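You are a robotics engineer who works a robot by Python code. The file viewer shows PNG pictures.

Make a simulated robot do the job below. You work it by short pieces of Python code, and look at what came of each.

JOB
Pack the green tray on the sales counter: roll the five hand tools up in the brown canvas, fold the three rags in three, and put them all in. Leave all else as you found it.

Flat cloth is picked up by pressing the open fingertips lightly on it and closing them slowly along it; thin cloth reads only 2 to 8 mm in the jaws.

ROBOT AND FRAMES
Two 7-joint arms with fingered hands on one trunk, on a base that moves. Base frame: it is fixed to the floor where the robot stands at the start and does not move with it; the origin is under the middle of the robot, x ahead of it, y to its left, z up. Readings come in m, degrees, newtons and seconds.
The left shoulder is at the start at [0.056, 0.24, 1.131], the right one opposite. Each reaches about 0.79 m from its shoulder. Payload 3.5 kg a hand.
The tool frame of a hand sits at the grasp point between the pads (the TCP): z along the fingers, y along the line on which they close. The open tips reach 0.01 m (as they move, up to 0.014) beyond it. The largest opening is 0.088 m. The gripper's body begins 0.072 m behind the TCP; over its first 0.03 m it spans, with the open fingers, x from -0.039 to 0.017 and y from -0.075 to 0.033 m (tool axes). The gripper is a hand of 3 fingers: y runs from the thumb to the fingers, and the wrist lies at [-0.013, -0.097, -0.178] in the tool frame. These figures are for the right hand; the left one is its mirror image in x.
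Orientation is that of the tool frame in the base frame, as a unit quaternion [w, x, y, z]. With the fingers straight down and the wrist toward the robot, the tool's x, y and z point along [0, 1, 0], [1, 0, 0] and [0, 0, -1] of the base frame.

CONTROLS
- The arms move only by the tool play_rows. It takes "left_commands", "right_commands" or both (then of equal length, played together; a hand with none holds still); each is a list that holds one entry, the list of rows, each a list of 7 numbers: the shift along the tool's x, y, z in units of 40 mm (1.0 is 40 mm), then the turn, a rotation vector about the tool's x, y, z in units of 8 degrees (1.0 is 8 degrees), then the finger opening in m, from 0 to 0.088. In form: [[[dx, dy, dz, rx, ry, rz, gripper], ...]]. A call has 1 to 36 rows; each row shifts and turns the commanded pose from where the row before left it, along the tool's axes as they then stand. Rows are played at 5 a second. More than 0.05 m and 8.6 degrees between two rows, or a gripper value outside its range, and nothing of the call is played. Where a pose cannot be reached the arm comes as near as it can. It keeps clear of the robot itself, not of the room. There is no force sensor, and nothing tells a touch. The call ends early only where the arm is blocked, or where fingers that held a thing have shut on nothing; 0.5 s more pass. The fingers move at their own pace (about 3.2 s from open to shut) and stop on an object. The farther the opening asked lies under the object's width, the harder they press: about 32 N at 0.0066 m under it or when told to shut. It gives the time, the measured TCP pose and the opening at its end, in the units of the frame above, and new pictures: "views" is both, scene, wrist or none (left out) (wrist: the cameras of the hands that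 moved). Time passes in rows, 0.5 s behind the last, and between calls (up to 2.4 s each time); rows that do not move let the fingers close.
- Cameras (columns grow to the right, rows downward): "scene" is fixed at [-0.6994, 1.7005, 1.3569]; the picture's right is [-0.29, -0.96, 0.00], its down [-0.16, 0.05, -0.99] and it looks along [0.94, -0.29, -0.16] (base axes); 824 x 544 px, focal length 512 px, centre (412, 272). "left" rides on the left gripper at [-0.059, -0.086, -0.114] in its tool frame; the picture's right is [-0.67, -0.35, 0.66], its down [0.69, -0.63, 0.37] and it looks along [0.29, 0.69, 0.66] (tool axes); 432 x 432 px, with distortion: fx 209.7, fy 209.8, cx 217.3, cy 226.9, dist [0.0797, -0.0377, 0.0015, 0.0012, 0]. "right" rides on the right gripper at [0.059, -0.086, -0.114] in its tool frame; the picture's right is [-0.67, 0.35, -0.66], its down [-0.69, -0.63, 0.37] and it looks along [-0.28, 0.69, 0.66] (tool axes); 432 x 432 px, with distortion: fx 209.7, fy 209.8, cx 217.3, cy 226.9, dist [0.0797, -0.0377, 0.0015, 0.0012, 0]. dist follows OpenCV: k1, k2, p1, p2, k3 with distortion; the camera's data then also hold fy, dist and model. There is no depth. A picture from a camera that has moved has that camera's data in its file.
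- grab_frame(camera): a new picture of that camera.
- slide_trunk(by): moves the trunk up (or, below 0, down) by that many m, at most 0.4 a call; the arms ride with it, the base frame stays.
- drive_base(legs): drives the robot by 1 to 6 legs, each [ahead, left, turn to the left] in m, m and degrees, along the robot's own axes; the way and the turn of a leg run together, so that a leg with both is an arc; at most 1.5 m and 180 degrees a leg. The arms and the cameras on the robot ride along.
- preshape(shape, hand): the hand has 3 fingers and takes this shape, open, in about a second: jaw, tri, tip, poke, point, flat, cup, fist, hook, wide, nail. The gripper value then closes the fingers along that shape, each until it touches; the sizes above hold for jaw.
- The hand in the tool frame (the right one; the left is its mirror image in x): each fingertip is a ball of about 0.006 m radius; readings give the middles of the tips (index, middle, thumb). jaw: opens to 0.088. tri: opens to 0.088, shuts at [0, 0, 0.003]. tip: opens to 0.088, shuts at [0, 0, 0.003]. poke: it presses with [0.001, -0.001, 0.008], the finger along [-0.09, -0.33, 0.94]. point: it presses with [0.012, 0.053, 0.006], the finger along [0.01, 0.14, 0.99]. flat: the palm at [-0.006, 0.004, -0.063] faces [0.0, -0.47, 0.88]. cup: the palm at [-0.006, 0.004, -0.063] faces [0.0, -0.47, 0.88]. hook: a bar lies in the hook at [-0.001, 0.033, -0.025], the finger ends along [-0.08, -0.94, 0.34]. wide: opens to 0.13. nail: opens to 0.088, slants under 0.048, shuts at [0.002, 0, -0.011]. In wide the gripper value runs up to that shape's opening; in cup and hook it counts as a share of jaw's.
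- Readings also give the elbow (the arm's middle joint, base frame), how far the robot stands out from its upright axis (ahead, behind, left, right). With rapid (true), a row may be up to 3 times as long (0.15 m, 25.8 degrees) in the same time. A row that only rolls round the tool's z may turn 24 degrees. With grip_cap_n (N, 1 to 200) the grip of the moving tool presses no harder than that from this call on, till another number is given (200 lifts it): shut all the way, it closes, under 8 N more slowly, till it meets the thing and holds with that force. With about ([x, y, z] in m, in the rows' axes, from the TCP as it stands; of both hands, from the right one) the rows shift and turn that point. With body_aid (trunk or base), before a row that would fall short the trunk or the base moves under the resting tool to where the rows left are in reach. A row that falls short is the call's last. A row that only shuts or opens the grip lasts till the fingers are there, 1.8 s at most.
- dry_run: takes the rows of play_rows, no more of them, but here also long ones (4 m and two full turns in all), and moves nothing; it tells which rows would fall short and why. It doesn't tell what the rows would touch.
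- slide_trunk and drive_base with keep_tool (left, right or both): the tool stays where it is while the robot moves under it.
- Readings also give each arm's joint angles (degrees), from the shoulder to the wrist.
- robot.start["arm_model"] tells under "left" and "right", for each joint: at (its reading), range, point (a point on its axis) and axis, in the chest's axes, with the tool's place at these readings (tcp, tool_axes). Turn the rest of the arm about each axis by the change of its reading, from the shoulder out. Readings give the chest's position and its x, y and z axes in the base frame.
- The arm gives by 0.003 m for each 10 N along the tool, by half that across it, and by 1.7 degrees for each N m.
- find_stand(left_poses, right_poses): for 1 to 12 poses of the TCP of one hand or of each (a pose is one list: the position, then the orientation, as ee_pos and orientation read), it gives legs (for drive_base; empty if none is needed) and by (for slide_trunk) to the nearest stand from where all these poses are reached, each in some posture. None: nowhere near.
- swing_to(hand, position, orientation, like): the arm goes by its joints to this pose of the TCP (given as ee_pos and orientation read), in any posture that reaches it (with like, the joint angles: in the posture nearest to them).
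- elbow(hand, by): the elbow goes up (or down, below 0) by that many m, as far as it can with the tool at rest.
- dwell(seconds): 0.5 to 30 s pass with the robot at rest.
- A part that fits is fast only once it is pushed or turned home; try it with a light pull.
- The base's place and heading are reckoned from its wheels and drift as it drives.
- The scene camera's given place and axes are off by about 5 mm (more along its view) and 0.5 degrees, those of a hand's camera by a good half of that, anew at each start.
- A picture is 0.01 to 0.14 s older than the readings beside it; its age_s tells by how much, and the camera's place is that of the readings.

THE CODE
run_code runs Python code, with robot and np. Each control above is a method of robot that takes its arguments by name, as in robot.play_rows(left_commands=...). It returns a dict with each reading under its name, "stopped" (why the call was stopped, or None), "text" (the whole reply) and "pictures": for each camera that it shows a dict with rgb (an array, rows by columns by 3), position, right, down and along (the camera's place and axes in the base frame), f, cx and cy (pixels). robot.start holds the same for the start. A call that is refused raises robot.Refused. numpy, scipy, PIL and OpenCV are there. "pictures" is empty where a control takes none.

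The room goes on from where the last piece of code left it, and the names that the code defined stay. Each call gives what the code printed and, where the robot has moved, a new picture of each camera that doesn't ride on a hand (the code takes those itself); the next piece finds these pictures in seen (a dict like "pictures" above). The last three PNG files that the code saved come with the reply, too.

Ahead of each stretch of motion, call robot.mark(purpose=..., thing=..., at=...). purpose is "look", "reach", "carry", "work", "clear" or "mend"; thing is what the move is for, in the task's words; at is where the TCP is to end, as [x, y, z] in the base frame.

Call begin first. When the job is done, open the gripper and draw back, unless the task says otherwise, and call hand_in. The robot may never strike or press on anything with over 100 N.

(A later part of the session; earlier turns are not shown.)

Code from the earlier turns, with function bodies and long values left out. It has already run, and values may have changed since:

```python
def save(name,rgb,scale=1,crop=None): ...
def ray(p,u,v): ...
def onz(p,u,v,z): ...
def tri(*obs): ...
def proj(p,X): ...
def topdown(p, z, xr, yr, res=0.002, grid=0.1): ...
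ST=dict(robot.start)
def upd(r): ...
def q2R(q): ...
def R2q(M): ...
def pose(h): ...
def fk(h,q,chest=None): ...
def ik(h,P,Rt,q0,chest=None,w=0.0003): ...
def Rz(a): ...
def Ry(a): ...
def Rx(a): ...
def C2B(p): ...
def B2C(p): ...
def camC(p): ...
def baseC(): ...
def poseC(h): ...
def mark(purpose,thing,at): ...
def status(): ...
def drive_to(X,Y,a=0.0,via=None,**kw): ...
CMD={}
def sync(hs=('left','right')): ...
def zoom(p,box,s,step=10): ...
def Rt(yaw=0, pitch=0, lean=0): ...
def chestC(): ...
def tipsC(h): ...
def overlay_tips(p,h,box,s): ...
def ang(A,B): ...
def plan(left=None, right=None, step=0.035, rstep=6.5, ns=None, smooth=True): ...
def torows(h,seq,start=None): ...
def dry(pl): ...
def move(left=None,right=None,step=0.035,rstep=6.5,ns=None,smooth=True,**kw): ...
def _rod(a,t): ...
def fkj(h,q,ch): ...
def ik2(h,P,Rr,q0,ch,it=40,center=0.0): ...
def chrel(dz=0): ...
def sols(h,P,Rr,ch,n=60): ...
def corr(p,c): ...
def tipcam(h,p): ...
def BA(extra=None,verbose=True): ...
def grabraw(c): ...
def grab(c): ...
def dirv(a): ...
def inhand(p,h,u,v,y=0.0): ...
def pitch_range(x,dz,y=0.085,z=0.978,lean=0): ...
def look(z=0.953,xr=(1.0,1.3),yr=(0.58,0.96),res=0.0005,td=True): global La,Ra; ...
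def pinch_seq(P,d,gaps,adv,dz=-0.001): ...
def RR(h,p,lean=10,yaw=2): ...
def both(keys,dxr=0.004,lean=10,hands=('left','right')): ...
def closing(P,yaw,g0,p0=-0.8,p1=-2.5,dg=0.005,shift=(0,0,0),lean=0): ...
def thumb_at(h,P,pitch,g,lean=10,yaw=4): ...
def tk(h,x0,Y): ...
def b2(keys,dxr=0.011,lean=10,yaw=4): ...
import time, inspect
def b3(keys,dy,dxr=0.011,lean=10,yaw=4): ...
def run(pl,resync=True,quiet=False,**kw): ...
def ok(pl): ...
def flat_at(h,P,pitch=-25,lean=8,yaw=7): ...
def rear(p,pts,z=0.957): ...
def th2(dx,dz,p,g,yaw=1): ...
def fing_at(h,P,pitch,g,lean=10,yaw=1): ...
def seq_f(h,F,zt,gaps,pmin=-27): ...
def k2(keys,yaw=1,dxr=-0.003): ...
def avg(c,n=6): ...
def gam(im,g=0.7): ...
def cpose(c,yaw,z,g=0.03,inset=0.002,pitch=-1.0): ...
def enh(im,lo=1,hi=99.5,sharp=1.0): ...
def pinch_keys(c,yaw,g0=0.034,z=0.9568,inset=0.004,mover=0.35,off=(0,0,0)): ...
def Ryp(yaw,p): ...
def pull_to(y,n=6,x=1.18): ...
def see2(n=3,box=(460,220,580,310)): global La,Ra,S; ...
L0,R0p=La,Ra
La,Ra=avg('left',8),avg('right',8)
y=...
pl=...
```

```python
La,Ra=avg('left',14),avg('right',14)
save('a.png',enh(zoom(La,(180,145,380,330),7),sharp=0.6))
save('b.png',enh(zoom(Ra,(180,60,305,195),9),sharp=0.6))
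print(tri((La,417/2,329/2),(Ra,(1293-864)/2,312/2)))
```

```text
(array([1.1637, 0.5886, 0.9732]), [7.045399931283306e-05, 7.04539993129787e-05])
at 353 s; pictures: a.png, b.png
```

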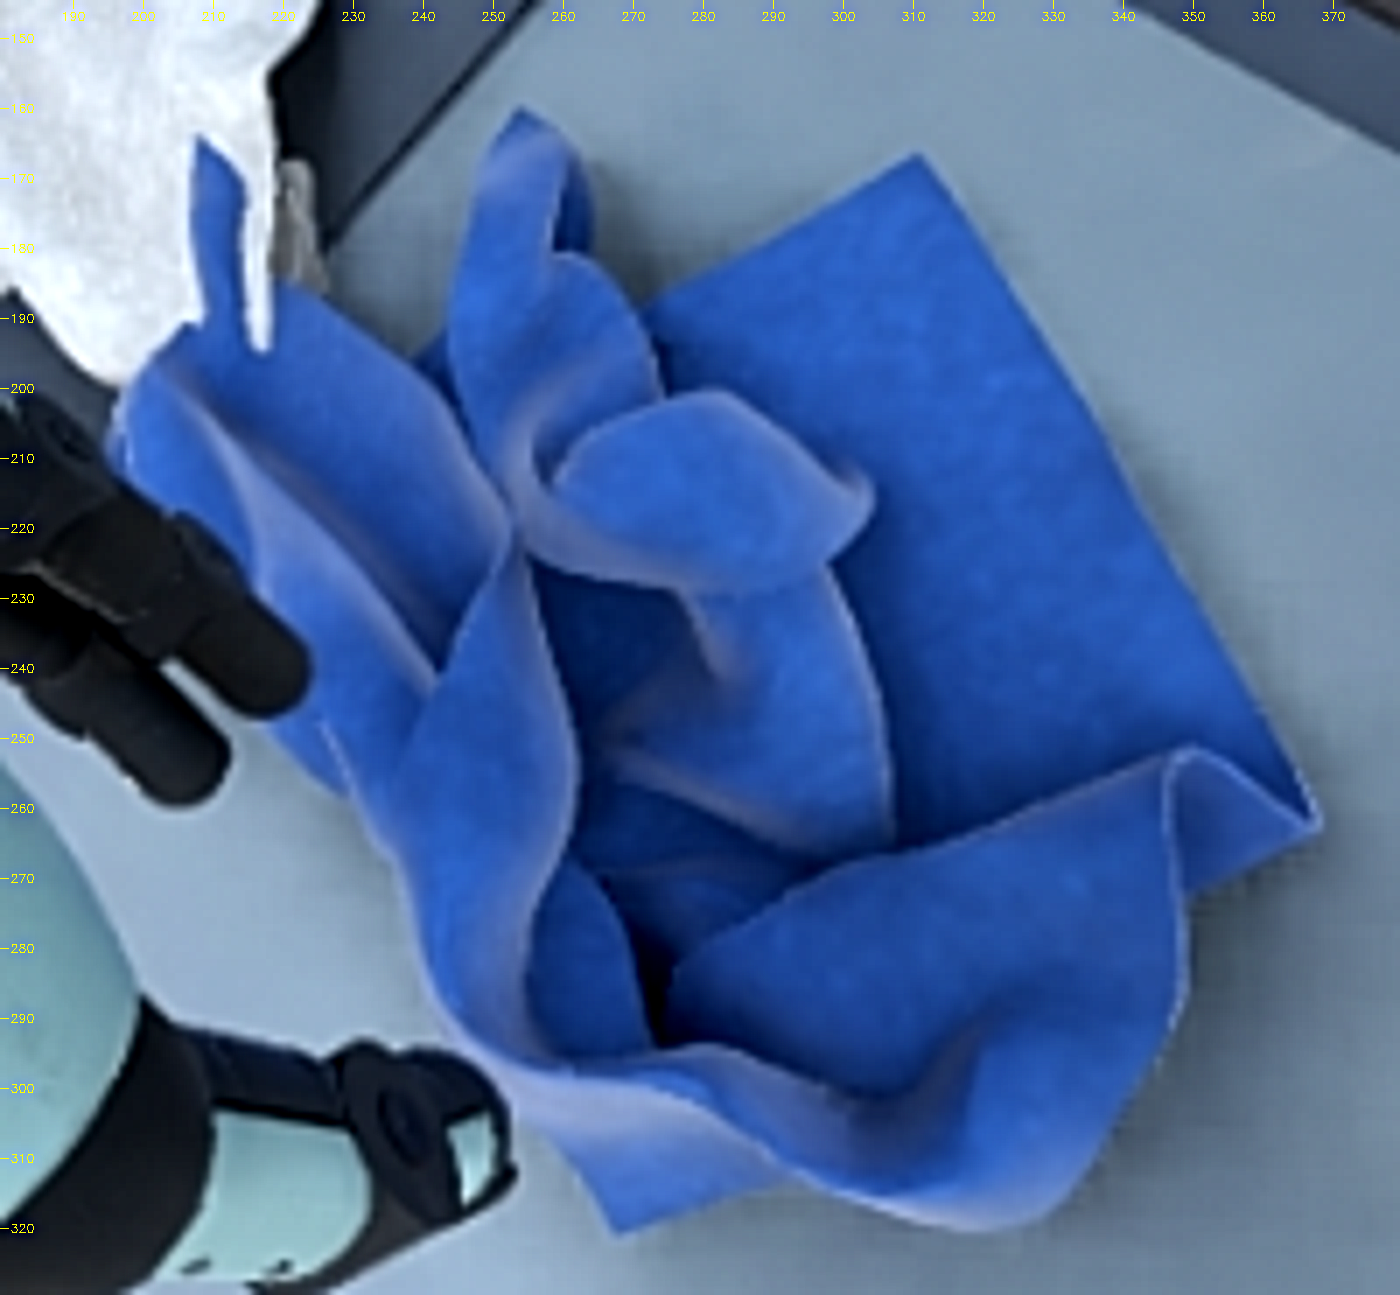

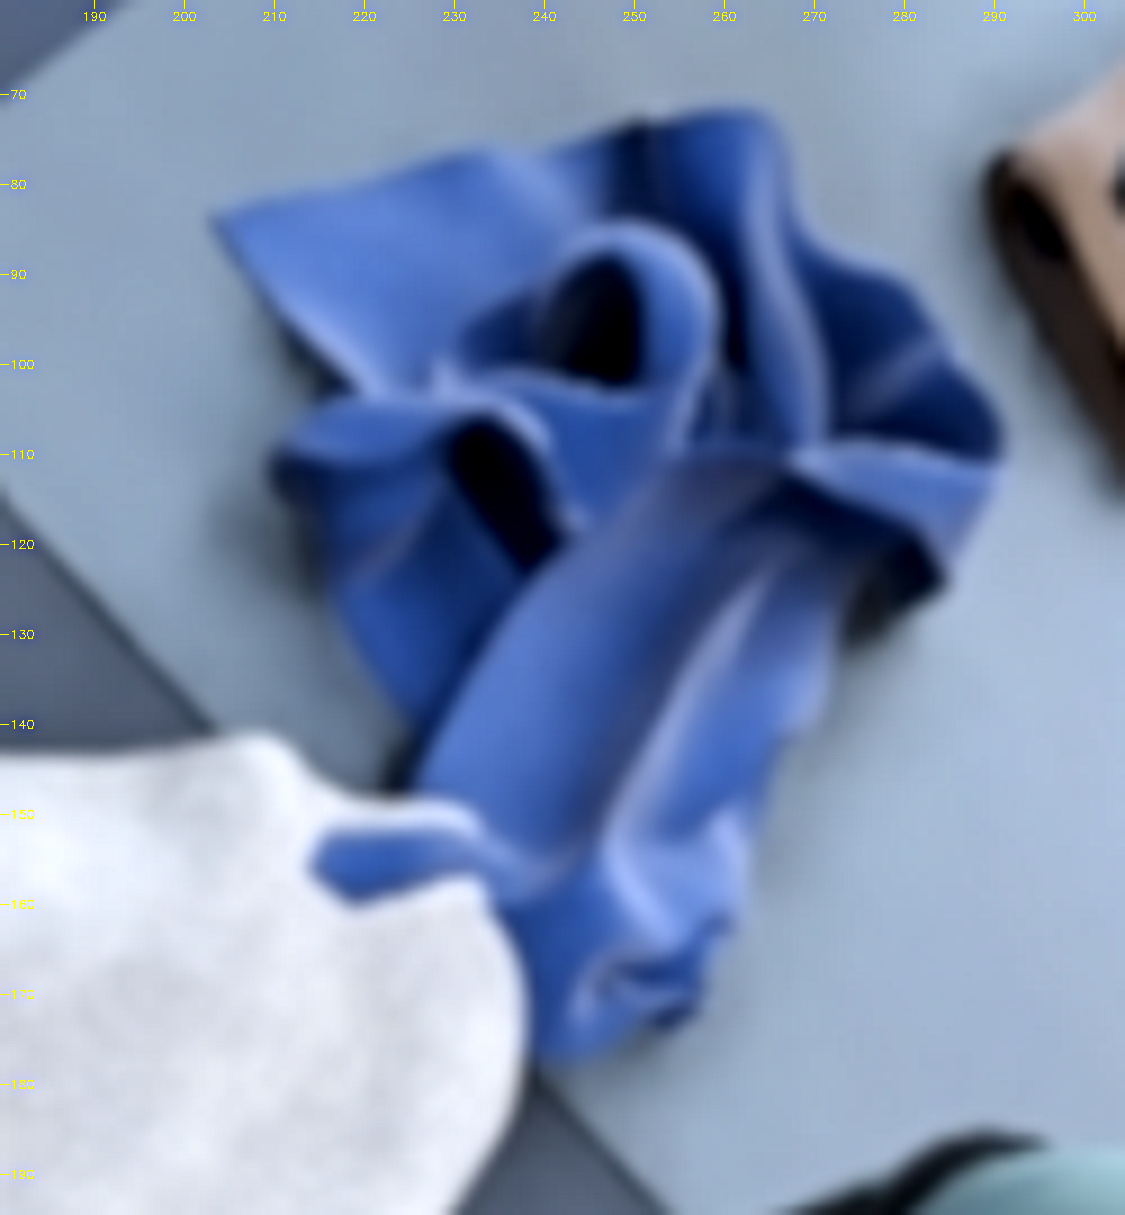

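```python
KL=pinch_keys([1.186,0.688],-90,g0=0.04,z=0.9585,inset=0.0,mover=0.0)
KR=pinch_keys([1.160,0.517],88,g0=0.04,z=0.958,inset=0.0,mover=0.0)
KL=[(KL[0][0]+[0,0,0.025],KL[0][1],KL[0][2])]+KL[1:];KR=[(KR[0][0]+[0,0,0.025],KR[0][1],KR[0][2])]+KR[1:]
print(KL[1][0],KR[1][0])
pl=plan(left=KL,right=KR,ns=[5,4]+[1]*(len(KL)-3)+[2],smooth=False)
mark('mend','blue and white rags, hooked together',KL[1][0])
if ok(pl):
    run(pl,grip_cap_n=20)
    print(ST['right_fingertips'],ST['left_fingertips'])
    see2(3,None)
```

```text
[1.186  0.662  0.9585] [1.1609 0.543  0.958 ]
left [1.1848 0.6602 0.9611] err mm [-1.2 -1.8  2.6] deg 0.4 gap 0.0 q [ 44.  33. -36.  86. 107. -89. -25.] elb [0.96 0.93 1.1 ]
right [1.1604 0.5438 0.9606] err mm [-0.5  0.8  2.6] deg 0.3 gap 0.0 q [ 63.  42. -71.  93. 109. -55. -21.] elb [1.01 0.2  1.19]
[[0.006, -0.0002, 0.0033], [-0.0091, -0.0001, 0.002], [-0.0007, 0.002, 0.0016]] [[-0.0052, -0.0047, 0.0005], [0.0104, 0.0043, 0.002], [0.002, 0.0057, 0.0008]]
at 362 s; pictures: scene, c.png
```

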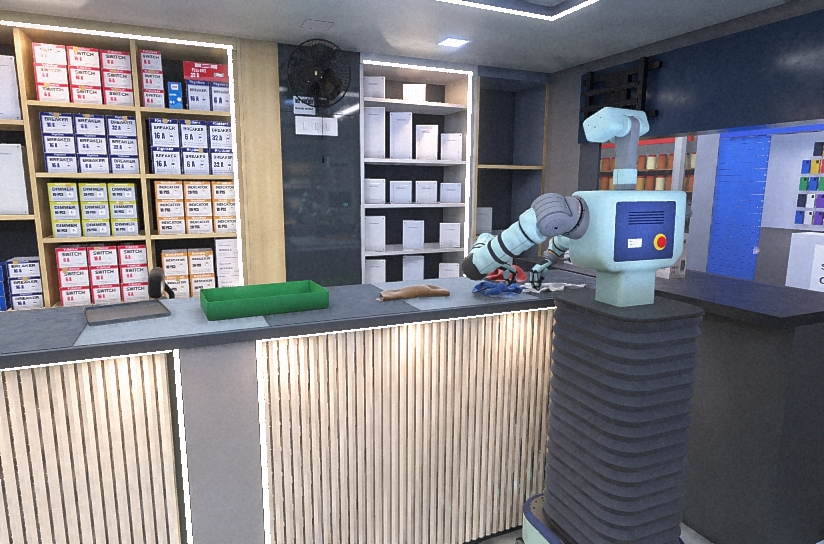

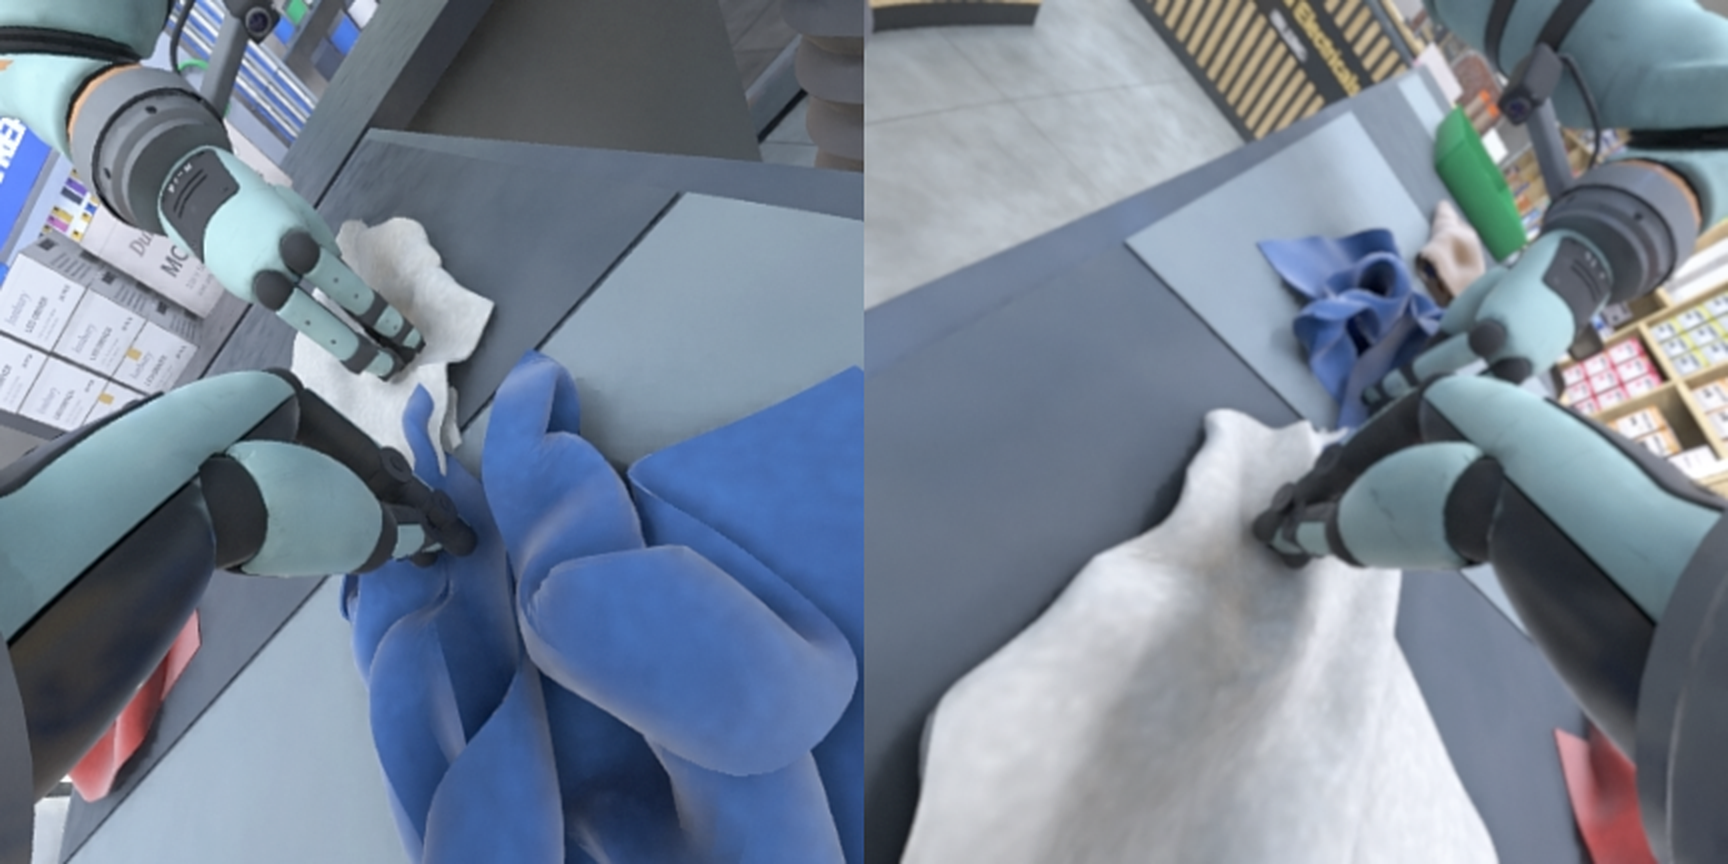

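```python
def across(h,P,yaw,g0,lean,z=0.9585):
    Rr=RR(h,-1.5,lean,yaw);P=np.array([P[0],P[1],z])
    return [(P+[0,0,0.045],Rr,g0),(P,Rr,g0)]+[(None,None,float(g)) for g in np.arange(g0-0.008,0.012,-0.008)]+[(None,None,0.0)]
KL=across('left',[1.200,0.678],-15,0.056,12);KR=across('right',[1.170,0.532],15,0.056,12)
KL=[(CMD['left'][0]+[0,0.005,0.035],None,0.056)]+KL;KR=[(CMD['right'][0]+[0,-0.005,0.035],None,0.056)]+KR
pl=plan(left=KL,right=KR,ns=[2,10,3]+[1]*(len(KL)-4)+[2],smooth=False)
if ok(pl):
    run(pl,grip_cap_n=22)
    print(ST['right_fingertips'],ST['left_fingertips'])
    see2(3,None)
```

```text
left [1.1994 0.6773 0.9606] err mm [-0.6 -0.7  2.1] deg 0.1 gap 0.0096 q [ 33.  35. -36. 107.  58. -82.  63.] elb [0.92 0.95 1.07]
right [1.1709 0.5325 0.9618] err mm [0.9 0.5 3.3] deg 0.7 gap 0.0108 q [ 57.  44. -70. 112.  52. -72.  96.] elb [0.99 0.19 1.16]
[[0.0074, 0.0096, 0.0022], [-0.0093, 0.0091, 0.0019], [0.0021, -0.0042, 0.0002]] [[-0.003, 0.0071, 0.0016], [0.0086, 0.008, 0.0007], [-0.0014, -0.0056, 0.0006]]
at 371 s; pictures: scene, c.png
```

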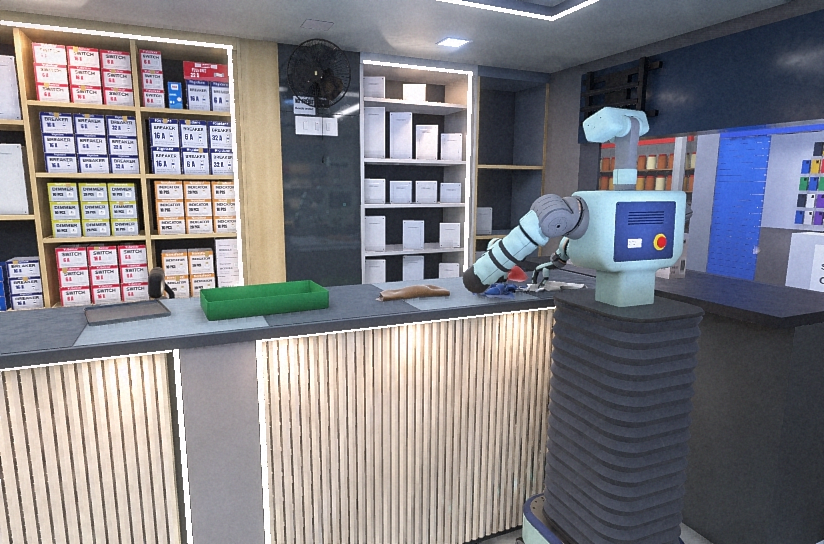

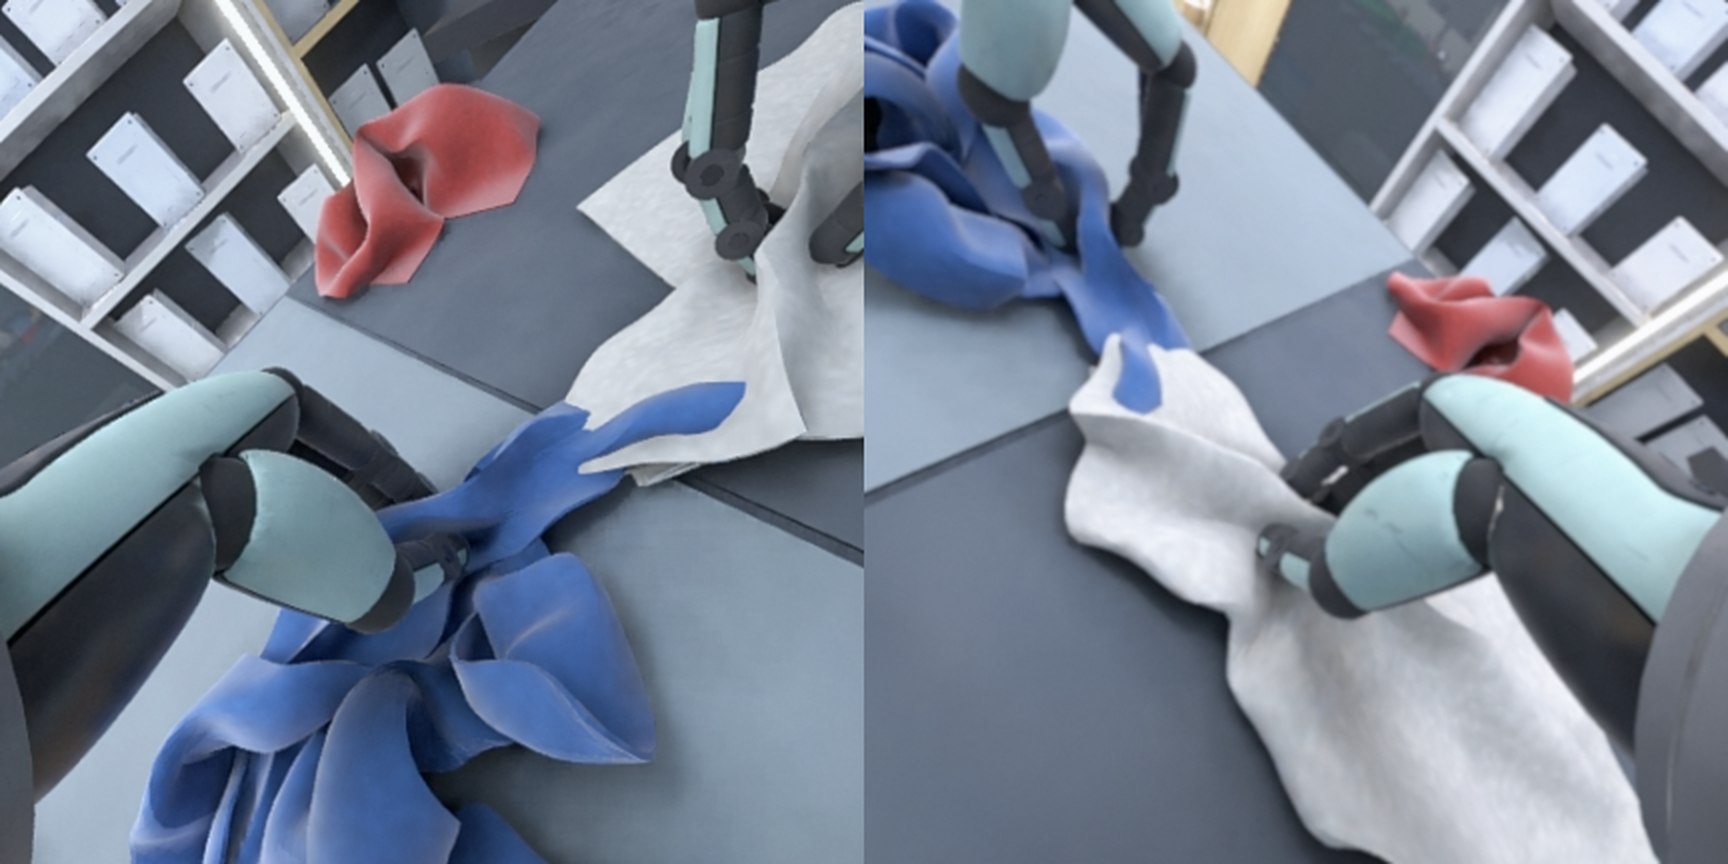

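```python
move(left=[([1.19,0.678,0.985],RR('left',0,6,-50),None)],right=[([1.18,0.532,0.985],RR('right',0,6,50),None)],ns=[6],grip_cap_n=25)
def steps(n,d=0.003,fmax=6.0):
    last=0
    for i in range(n):
        r=run(plan(left=[(CMD['left'][0]+[0,d,0],None,None)],right=[(CMD['right'][0]-[0,d,0],None,None)],ns=[2]),quiet=True)
        eL=(poseC('left')[0]-CMD['left'][0])*1000;eR=(poseC('right')[0]-CMD['right'][0])*1000;f=(eR[1]-eL[1])/2
        print(round(CMD['left'][0][1]-CMD['right'][0][1],3),'load mm',round(f,2),ST['left_finger_gap'],ST['right_finger_gap'])
        if r.get('bad') or f>fmax or (last>1.5 and f<0.8): break
        last=f
steps(6,0.004)
see2(3,None)
```

```text
left [1.1892 0.6774 0.9854] err mm [-0.8 -0.6  0.4] deg 0.2 gap 0.0024 q [ 41.  41. -38. 102.  85. -79.  24.] elb [0.95 0.97 1.11]
right [1.1804 0.5321 0.9847] err mm [ 0.4  0.1 -0.3] deg 0.2 gap 0.0048 q [ 68.  48. -76. 103.  79. -50.  40.] elb [1.01 0.18 1.22]
0.154 load mm 0.28 0.0024 0.0048
0.162 load mm 0.99 0.0021 0.0048
0.17 load mm 1.68 0.0018 0.0045
0.178 load mm 2.65 0.0009 0.0045
0.186 load mm 3.32 0.0 0.0042
0.194 load mm 3.79 0.0 0.0042
at 379 s; pictures: scene, c.png
```

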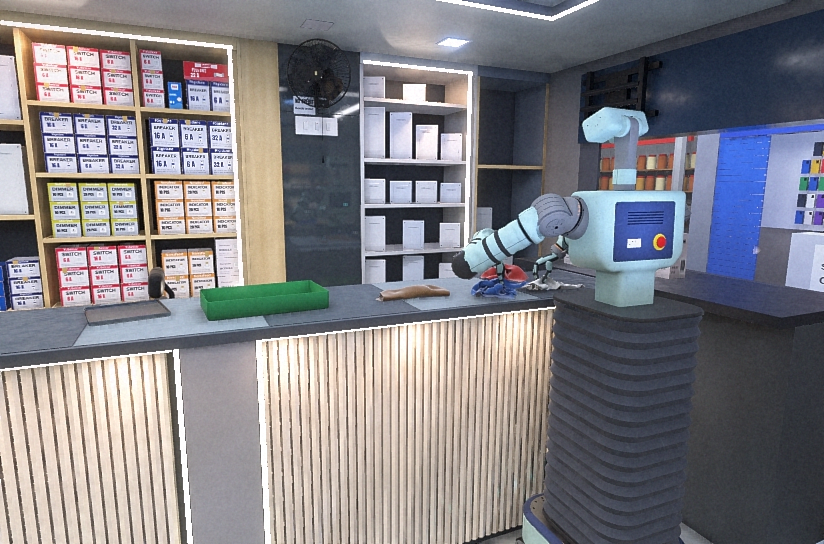

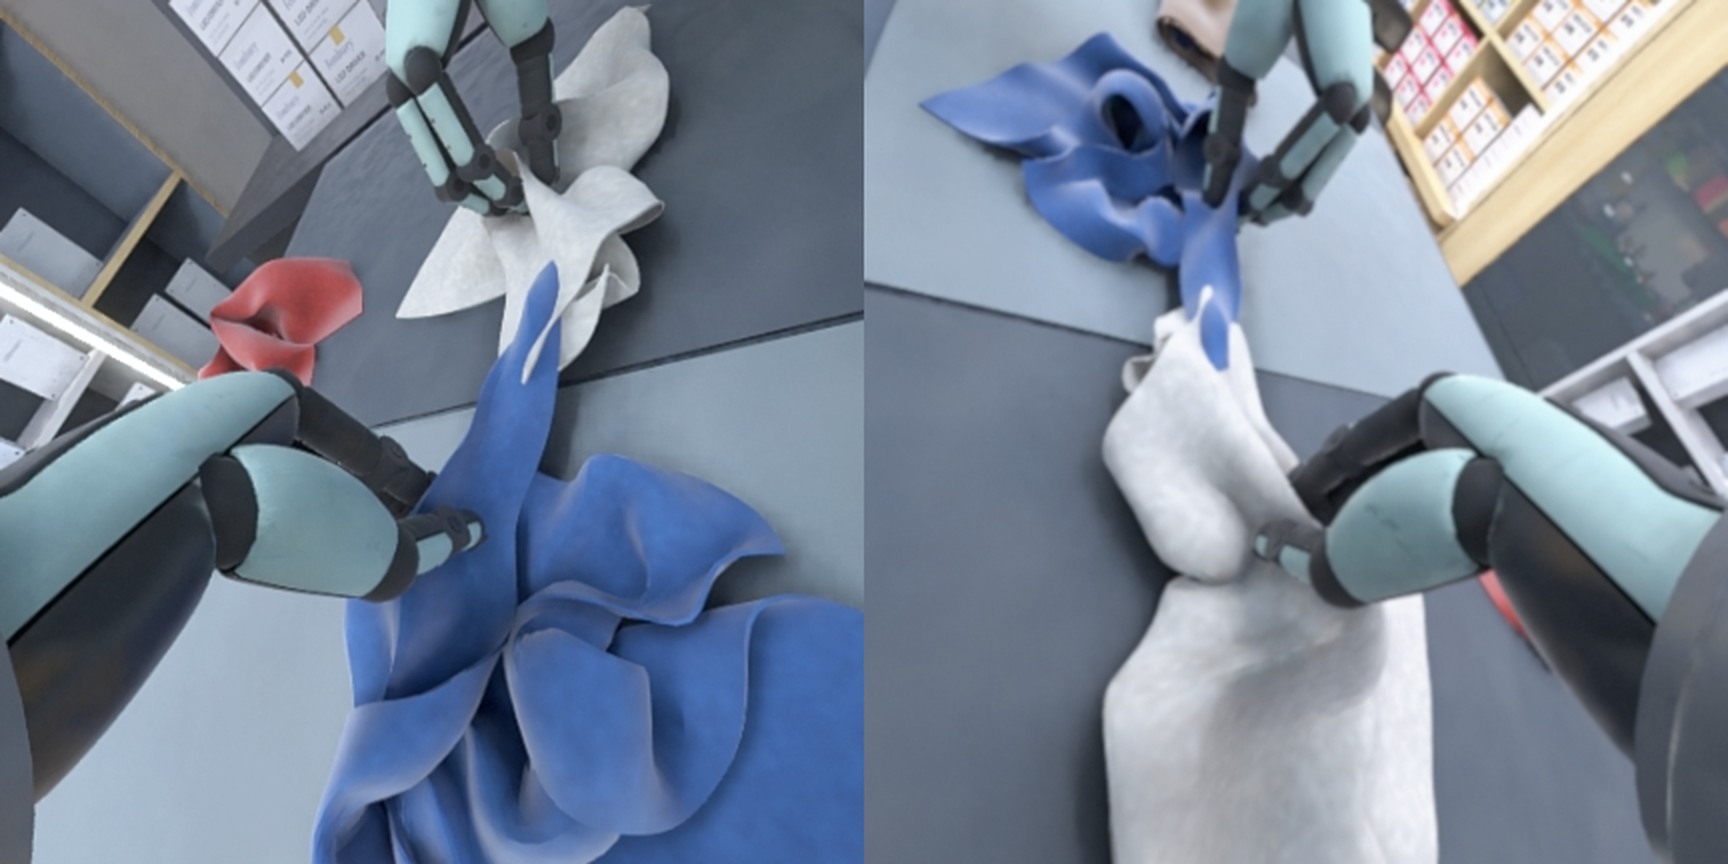

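```python
steps(5,0.004,6.0)
print(ST['right_fingertips'],ST['left_fingertips'])
see2(3,None)
```

```text
0.202 load mm 3.44 0.0 0.0042
0.21 load mm 4.49 0.0 0.0036
0.218 load mm 4.86 0.0 0.0027
0.226 load mm 5.91 0.0 0.0018
0.234 load mm 6.55 0.0 0.0015
[[0.0068, 0.0168, 0.0059], [-0.0079, 0.0067, 0.0032], [0.006, 0.0032, -0.0009]] [[-0.0042, 0.006, 0.0036], [0.0081, -0.0042, -0.0019], [-0.0182, 0.01, -0.0048]]
at 383 s; pictures: scene, c.png
```

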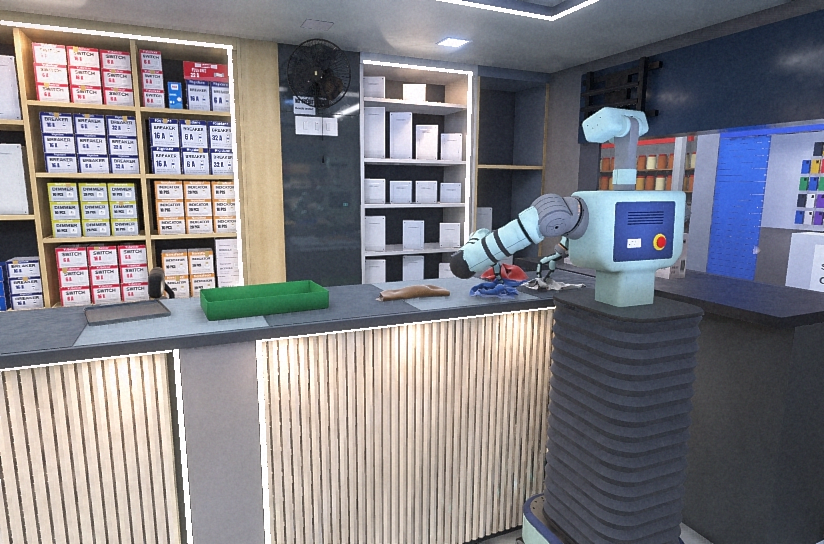

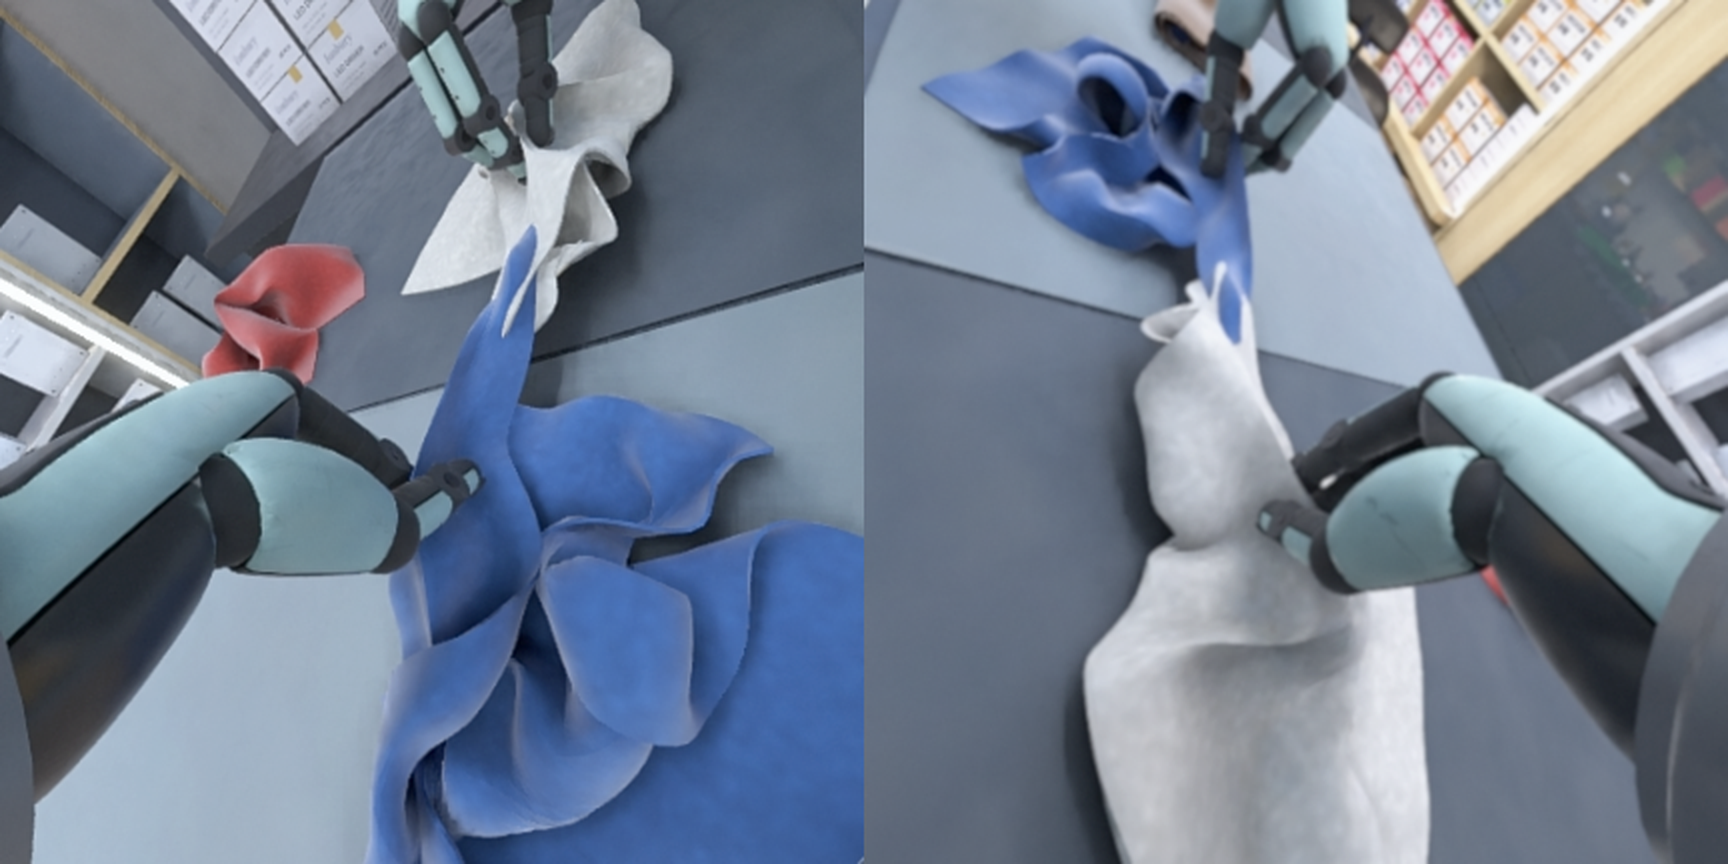

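```python
t0=time.time();ts=ST['time_s']
move(left=[([1.19,0.682,0.985],None,None)],right=[([1.18,0.528,0.985],None,None)],ns=[8])
print('wall',time.time()-t0,'sim',ST['time_s']-ts)
print(ST['right_fingertips'],ST['left_fingertips'])
La,Ra=avg('left',10),avg('right',10)
save('c.png',gam(np.hstack([La['rgb'],Ra['rgb']]),0.8),2)
save('a.png',np.hstack([enh(zoom(La,(220,100,330,230),7),sharp=0.5),enh(zoom(Ra,(120,110,230,240),7),sharp=0.5)]))
```

```text
left [1.1904 0.6815 0.9843] err mm [ 0.4 -0.5 -0.7] deg 0.1 gap 0.0 q [ 41.  41. -38. 102.  86. -78.  23.] elb [0.95 0.97 1.11]
right [1.1805 0.5276 0.9843] err mm [ 0.5 -0.4 -0.7] deg 0.2 gap 0.0009 q [ 68.  49. -76. 103.  80. -50.  39.] elb [1.01 0.18 1.22]
wall 11.008331775665283 sim 2.1000000000000227
[[0.0047, 0.0138, 0.005], [-0.0091, 0.0058, 0.0022], [0.0068, 0.0016, -0.0011]] [[-0.0039, 0.0014, 0.0032], [0.0081, -0.0042, -0.0019], [-0.0194, 0.0087, -0.005]]
at 385 s; pictures: scene, c.png, a.png
```

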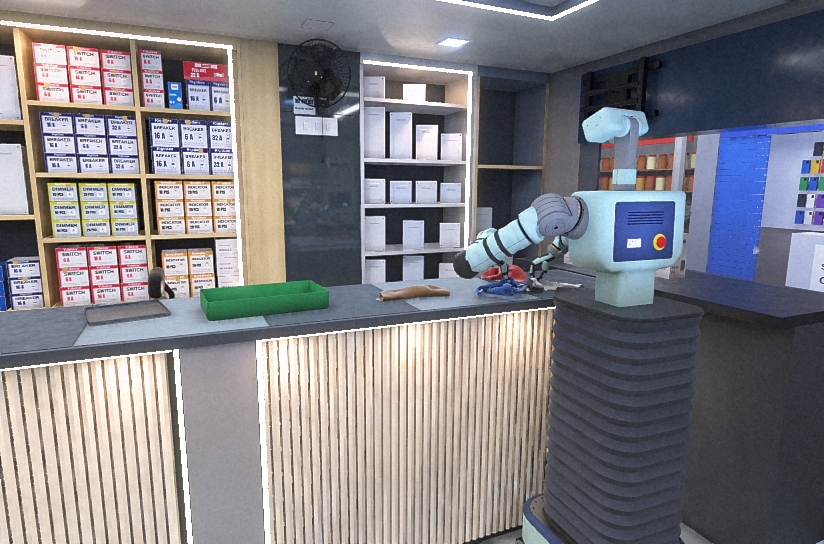

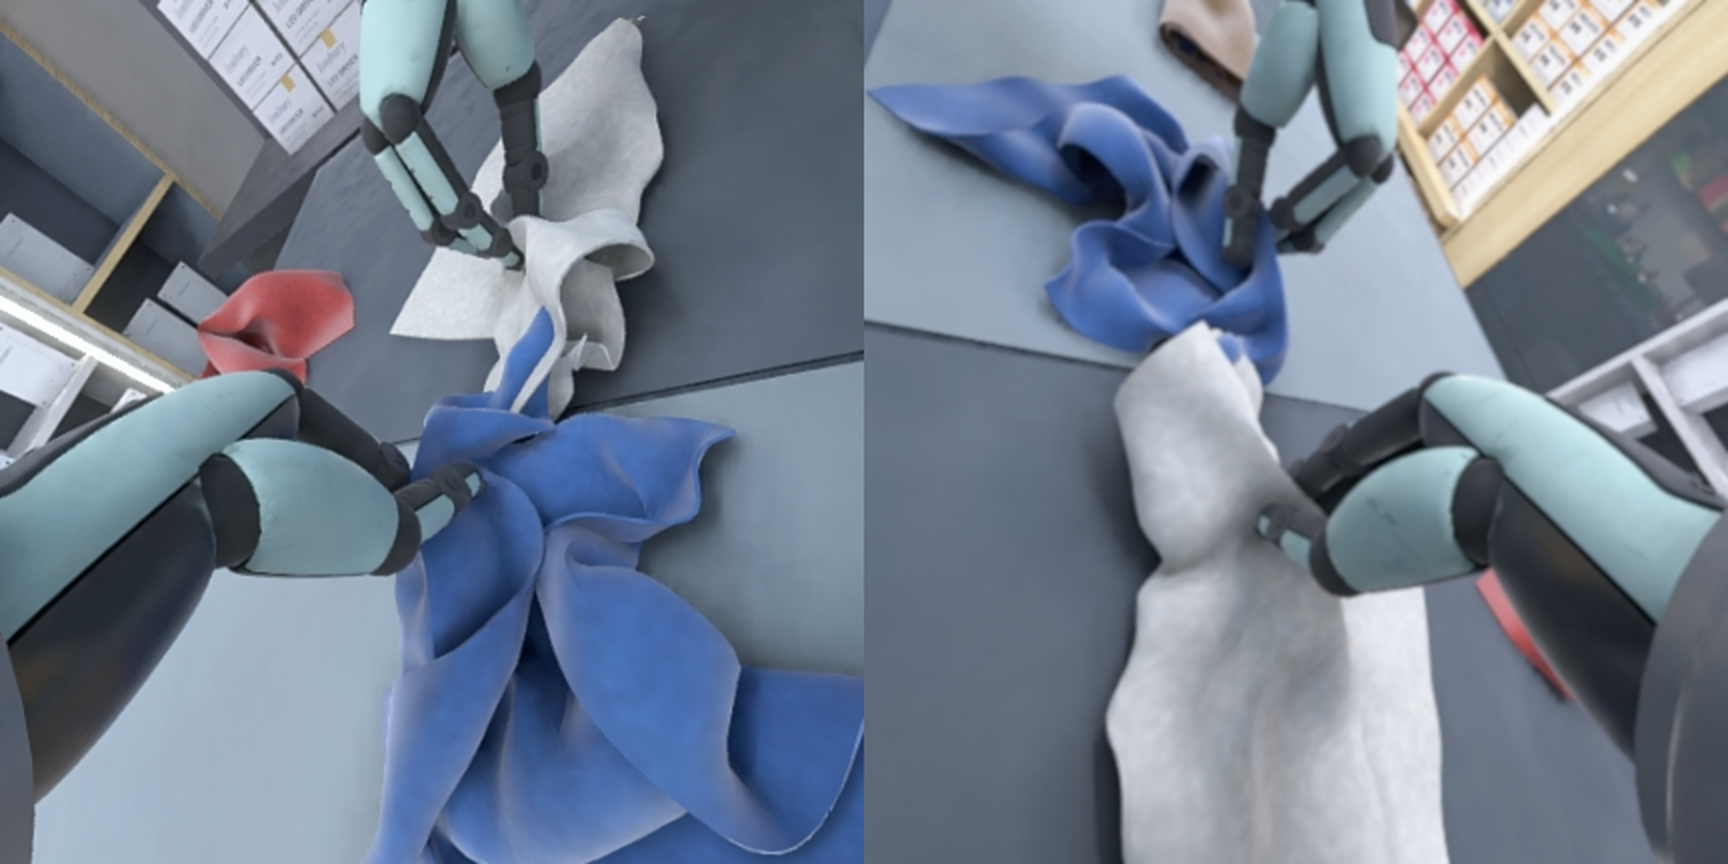

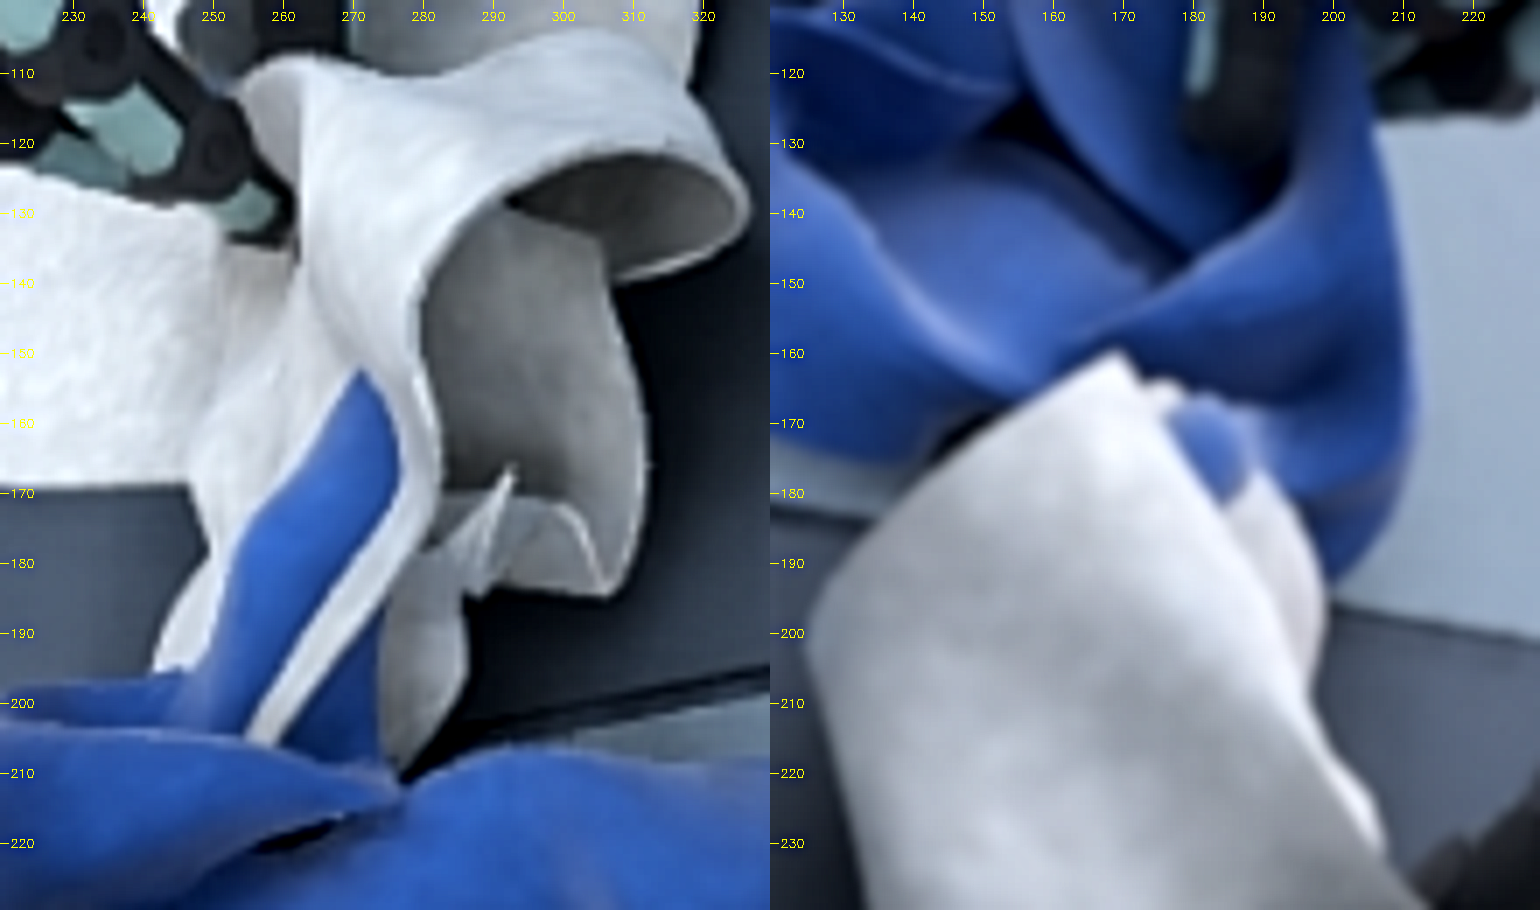

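```python
mark('clear','blue and white rags',[1.17,0.76,1.09])
pl=plan(left=[([1.19,0.684,0.972],None,None),(None,None,0.035),([1.165,0.77,1.09],RR('left',18,3,-30),0.035)],
        right=[([1.18,0.526,0.972],None,None),(None,None,0.035),([1.165,0.53,1.09],RR('right',18,3,45),0.035)],ns=[1,2,6])
if ok(pl):
    run(pl,grip_cap_n=20)
    see2(6,None)
    save('b.png',np.hstack([gam(topdown(p,0.958,(1.02,1.36),(0.42,0.88),0.00055,0.05)) for p in(La,Ra)]))
```

```text
left [1.1647 0.7693 1.09  ] err mm [-0.3 -0.7  0. ] deg 0.3 gap 0.0345 q [  58.   59.  -42.  109.  109. -104.   59.] elb [0.96 1.02 1.22]
right [1.1647 0.53   1.0894] err mm [-0.3  0.  -0.6] deg 0.2 gap 0.0363 q [ 91.  46. -80. 101. 110. -76.  53.] elb [1.04 0.22 1.32]
at 389 s; pictures: scene, c.png, b.png
```

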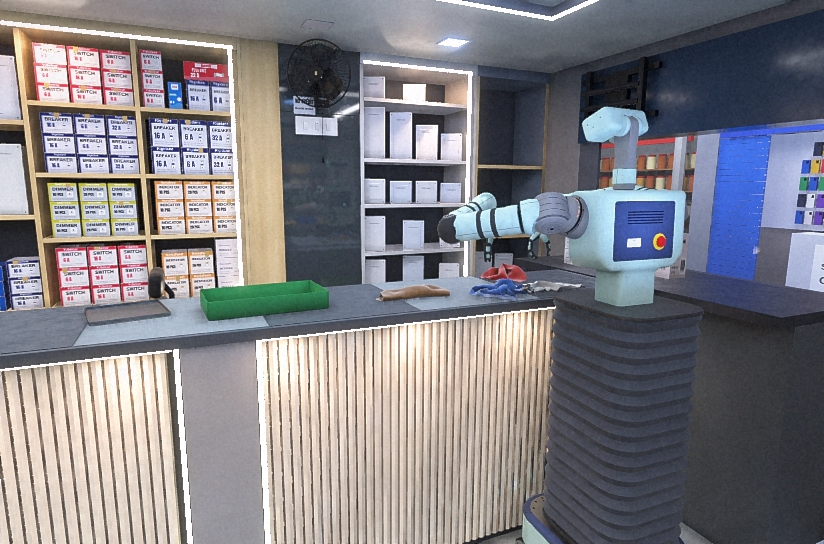

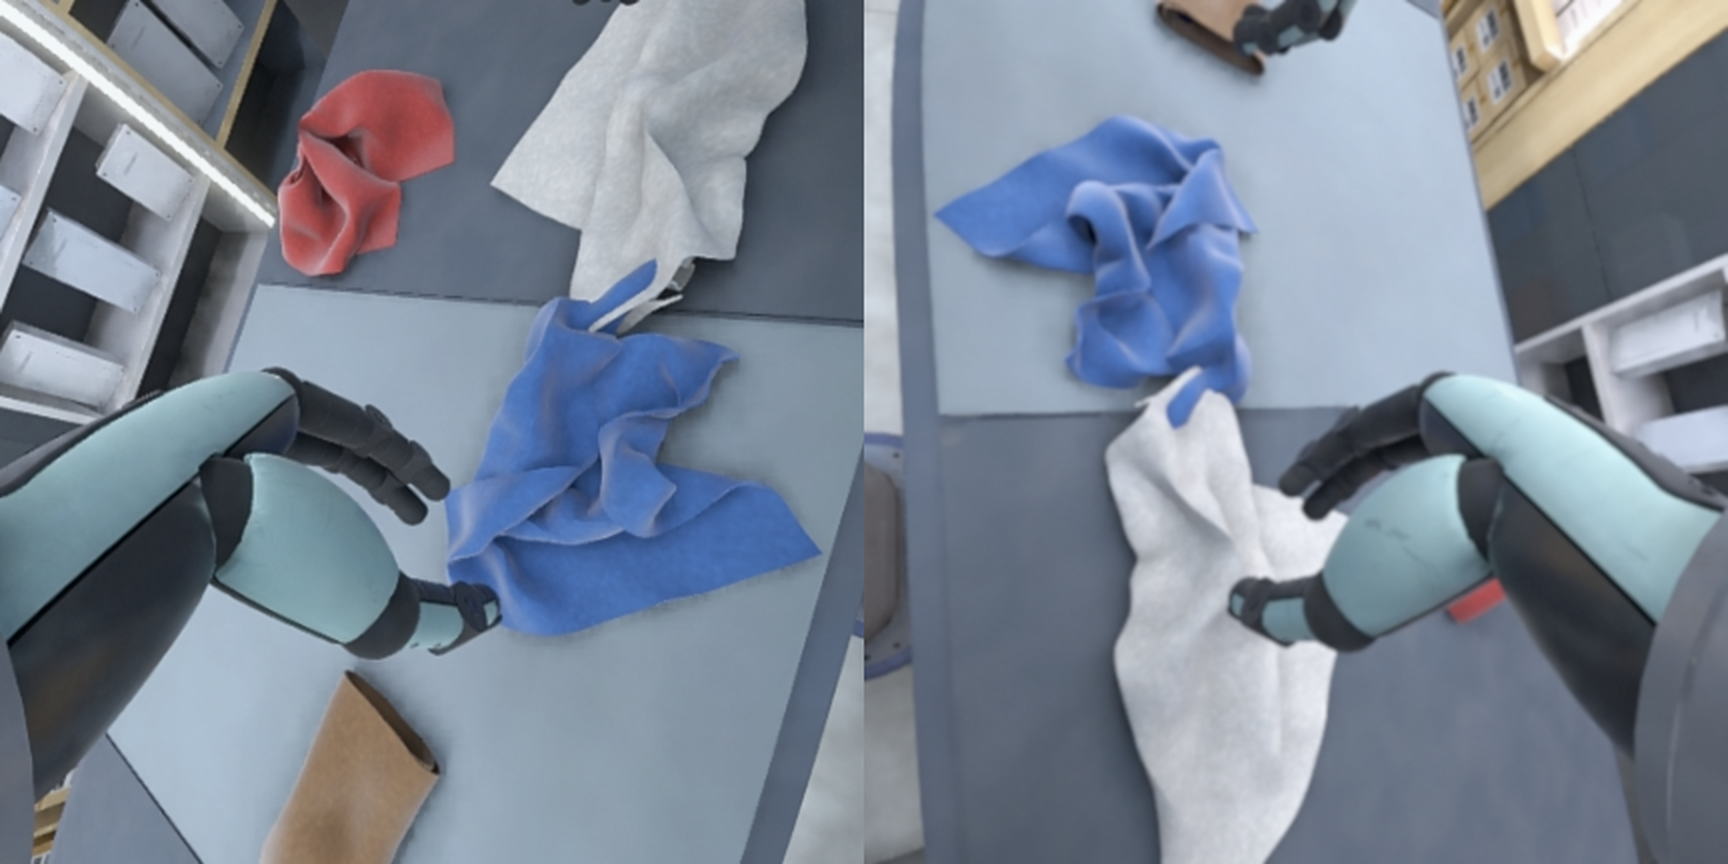

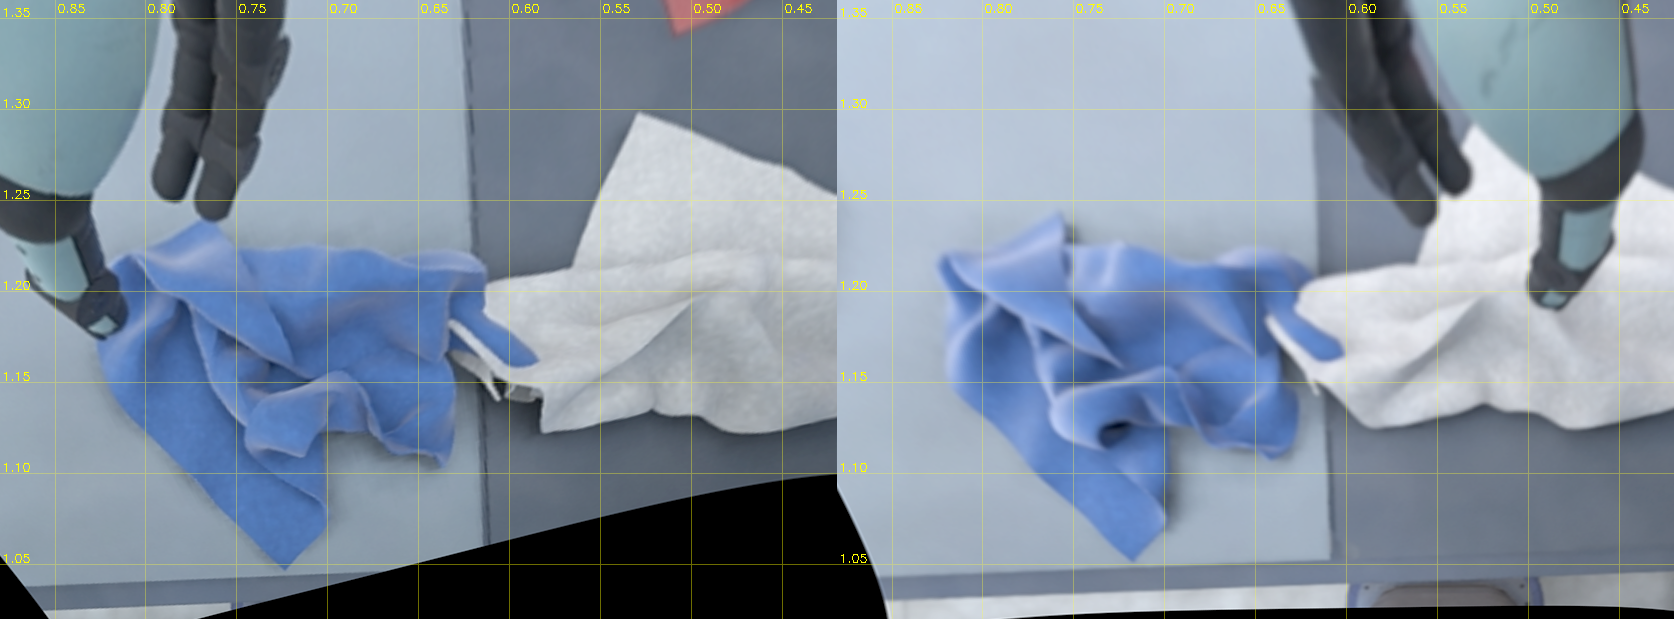

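```python
Bq,e=tri((La,821/2,553/2),(Ra,(935-864)/2,215/2));Aq,e2=tri((La,739/2,356/2),(Ra,(1066-864)/2,360/2));print(Bq,e,Aq,e2)
KL=pinch_keys([1.051,0.723],-8,g0=0.030,z=0.9568,inset=0.004)
KL=[(KL[0][0]+[0,0,0.015],KL[0][1],KL[0][2])]+KL[1:]
mark('reach','blue rag',KL[1][0])
pl=plan(left=KL,ns=[6,3]+[1]*(len(KL)-3)+[2],smooth=False)
if ok(pl):
    run(pl,grip_cap_n=15)
    print(ST['left_fingertips'])
    see2(2,None)
```

```text
[1.0479 0.7231 0.9499] [0.002915550545076281, 0.0029155505450759876] [1.1053 0.6393 0.9641] [0.0026441907608545654, 0.002644190760854823]
left [1.0826 0.7173 0.9603] err mm [ 0.6 -1.3  3.5] deg 0.3 gap 0.0 q [  32.   51.  -55.  135.   49. -101.  100.] elb [0.89 1.02 1.11]
[[-0.0053, -0.0003, 0.0035], [0.007, -0.001, 0.0033], [0.0002, -0.0031, 0.0033]]
at 393 s; pictures: scene, c.png
```

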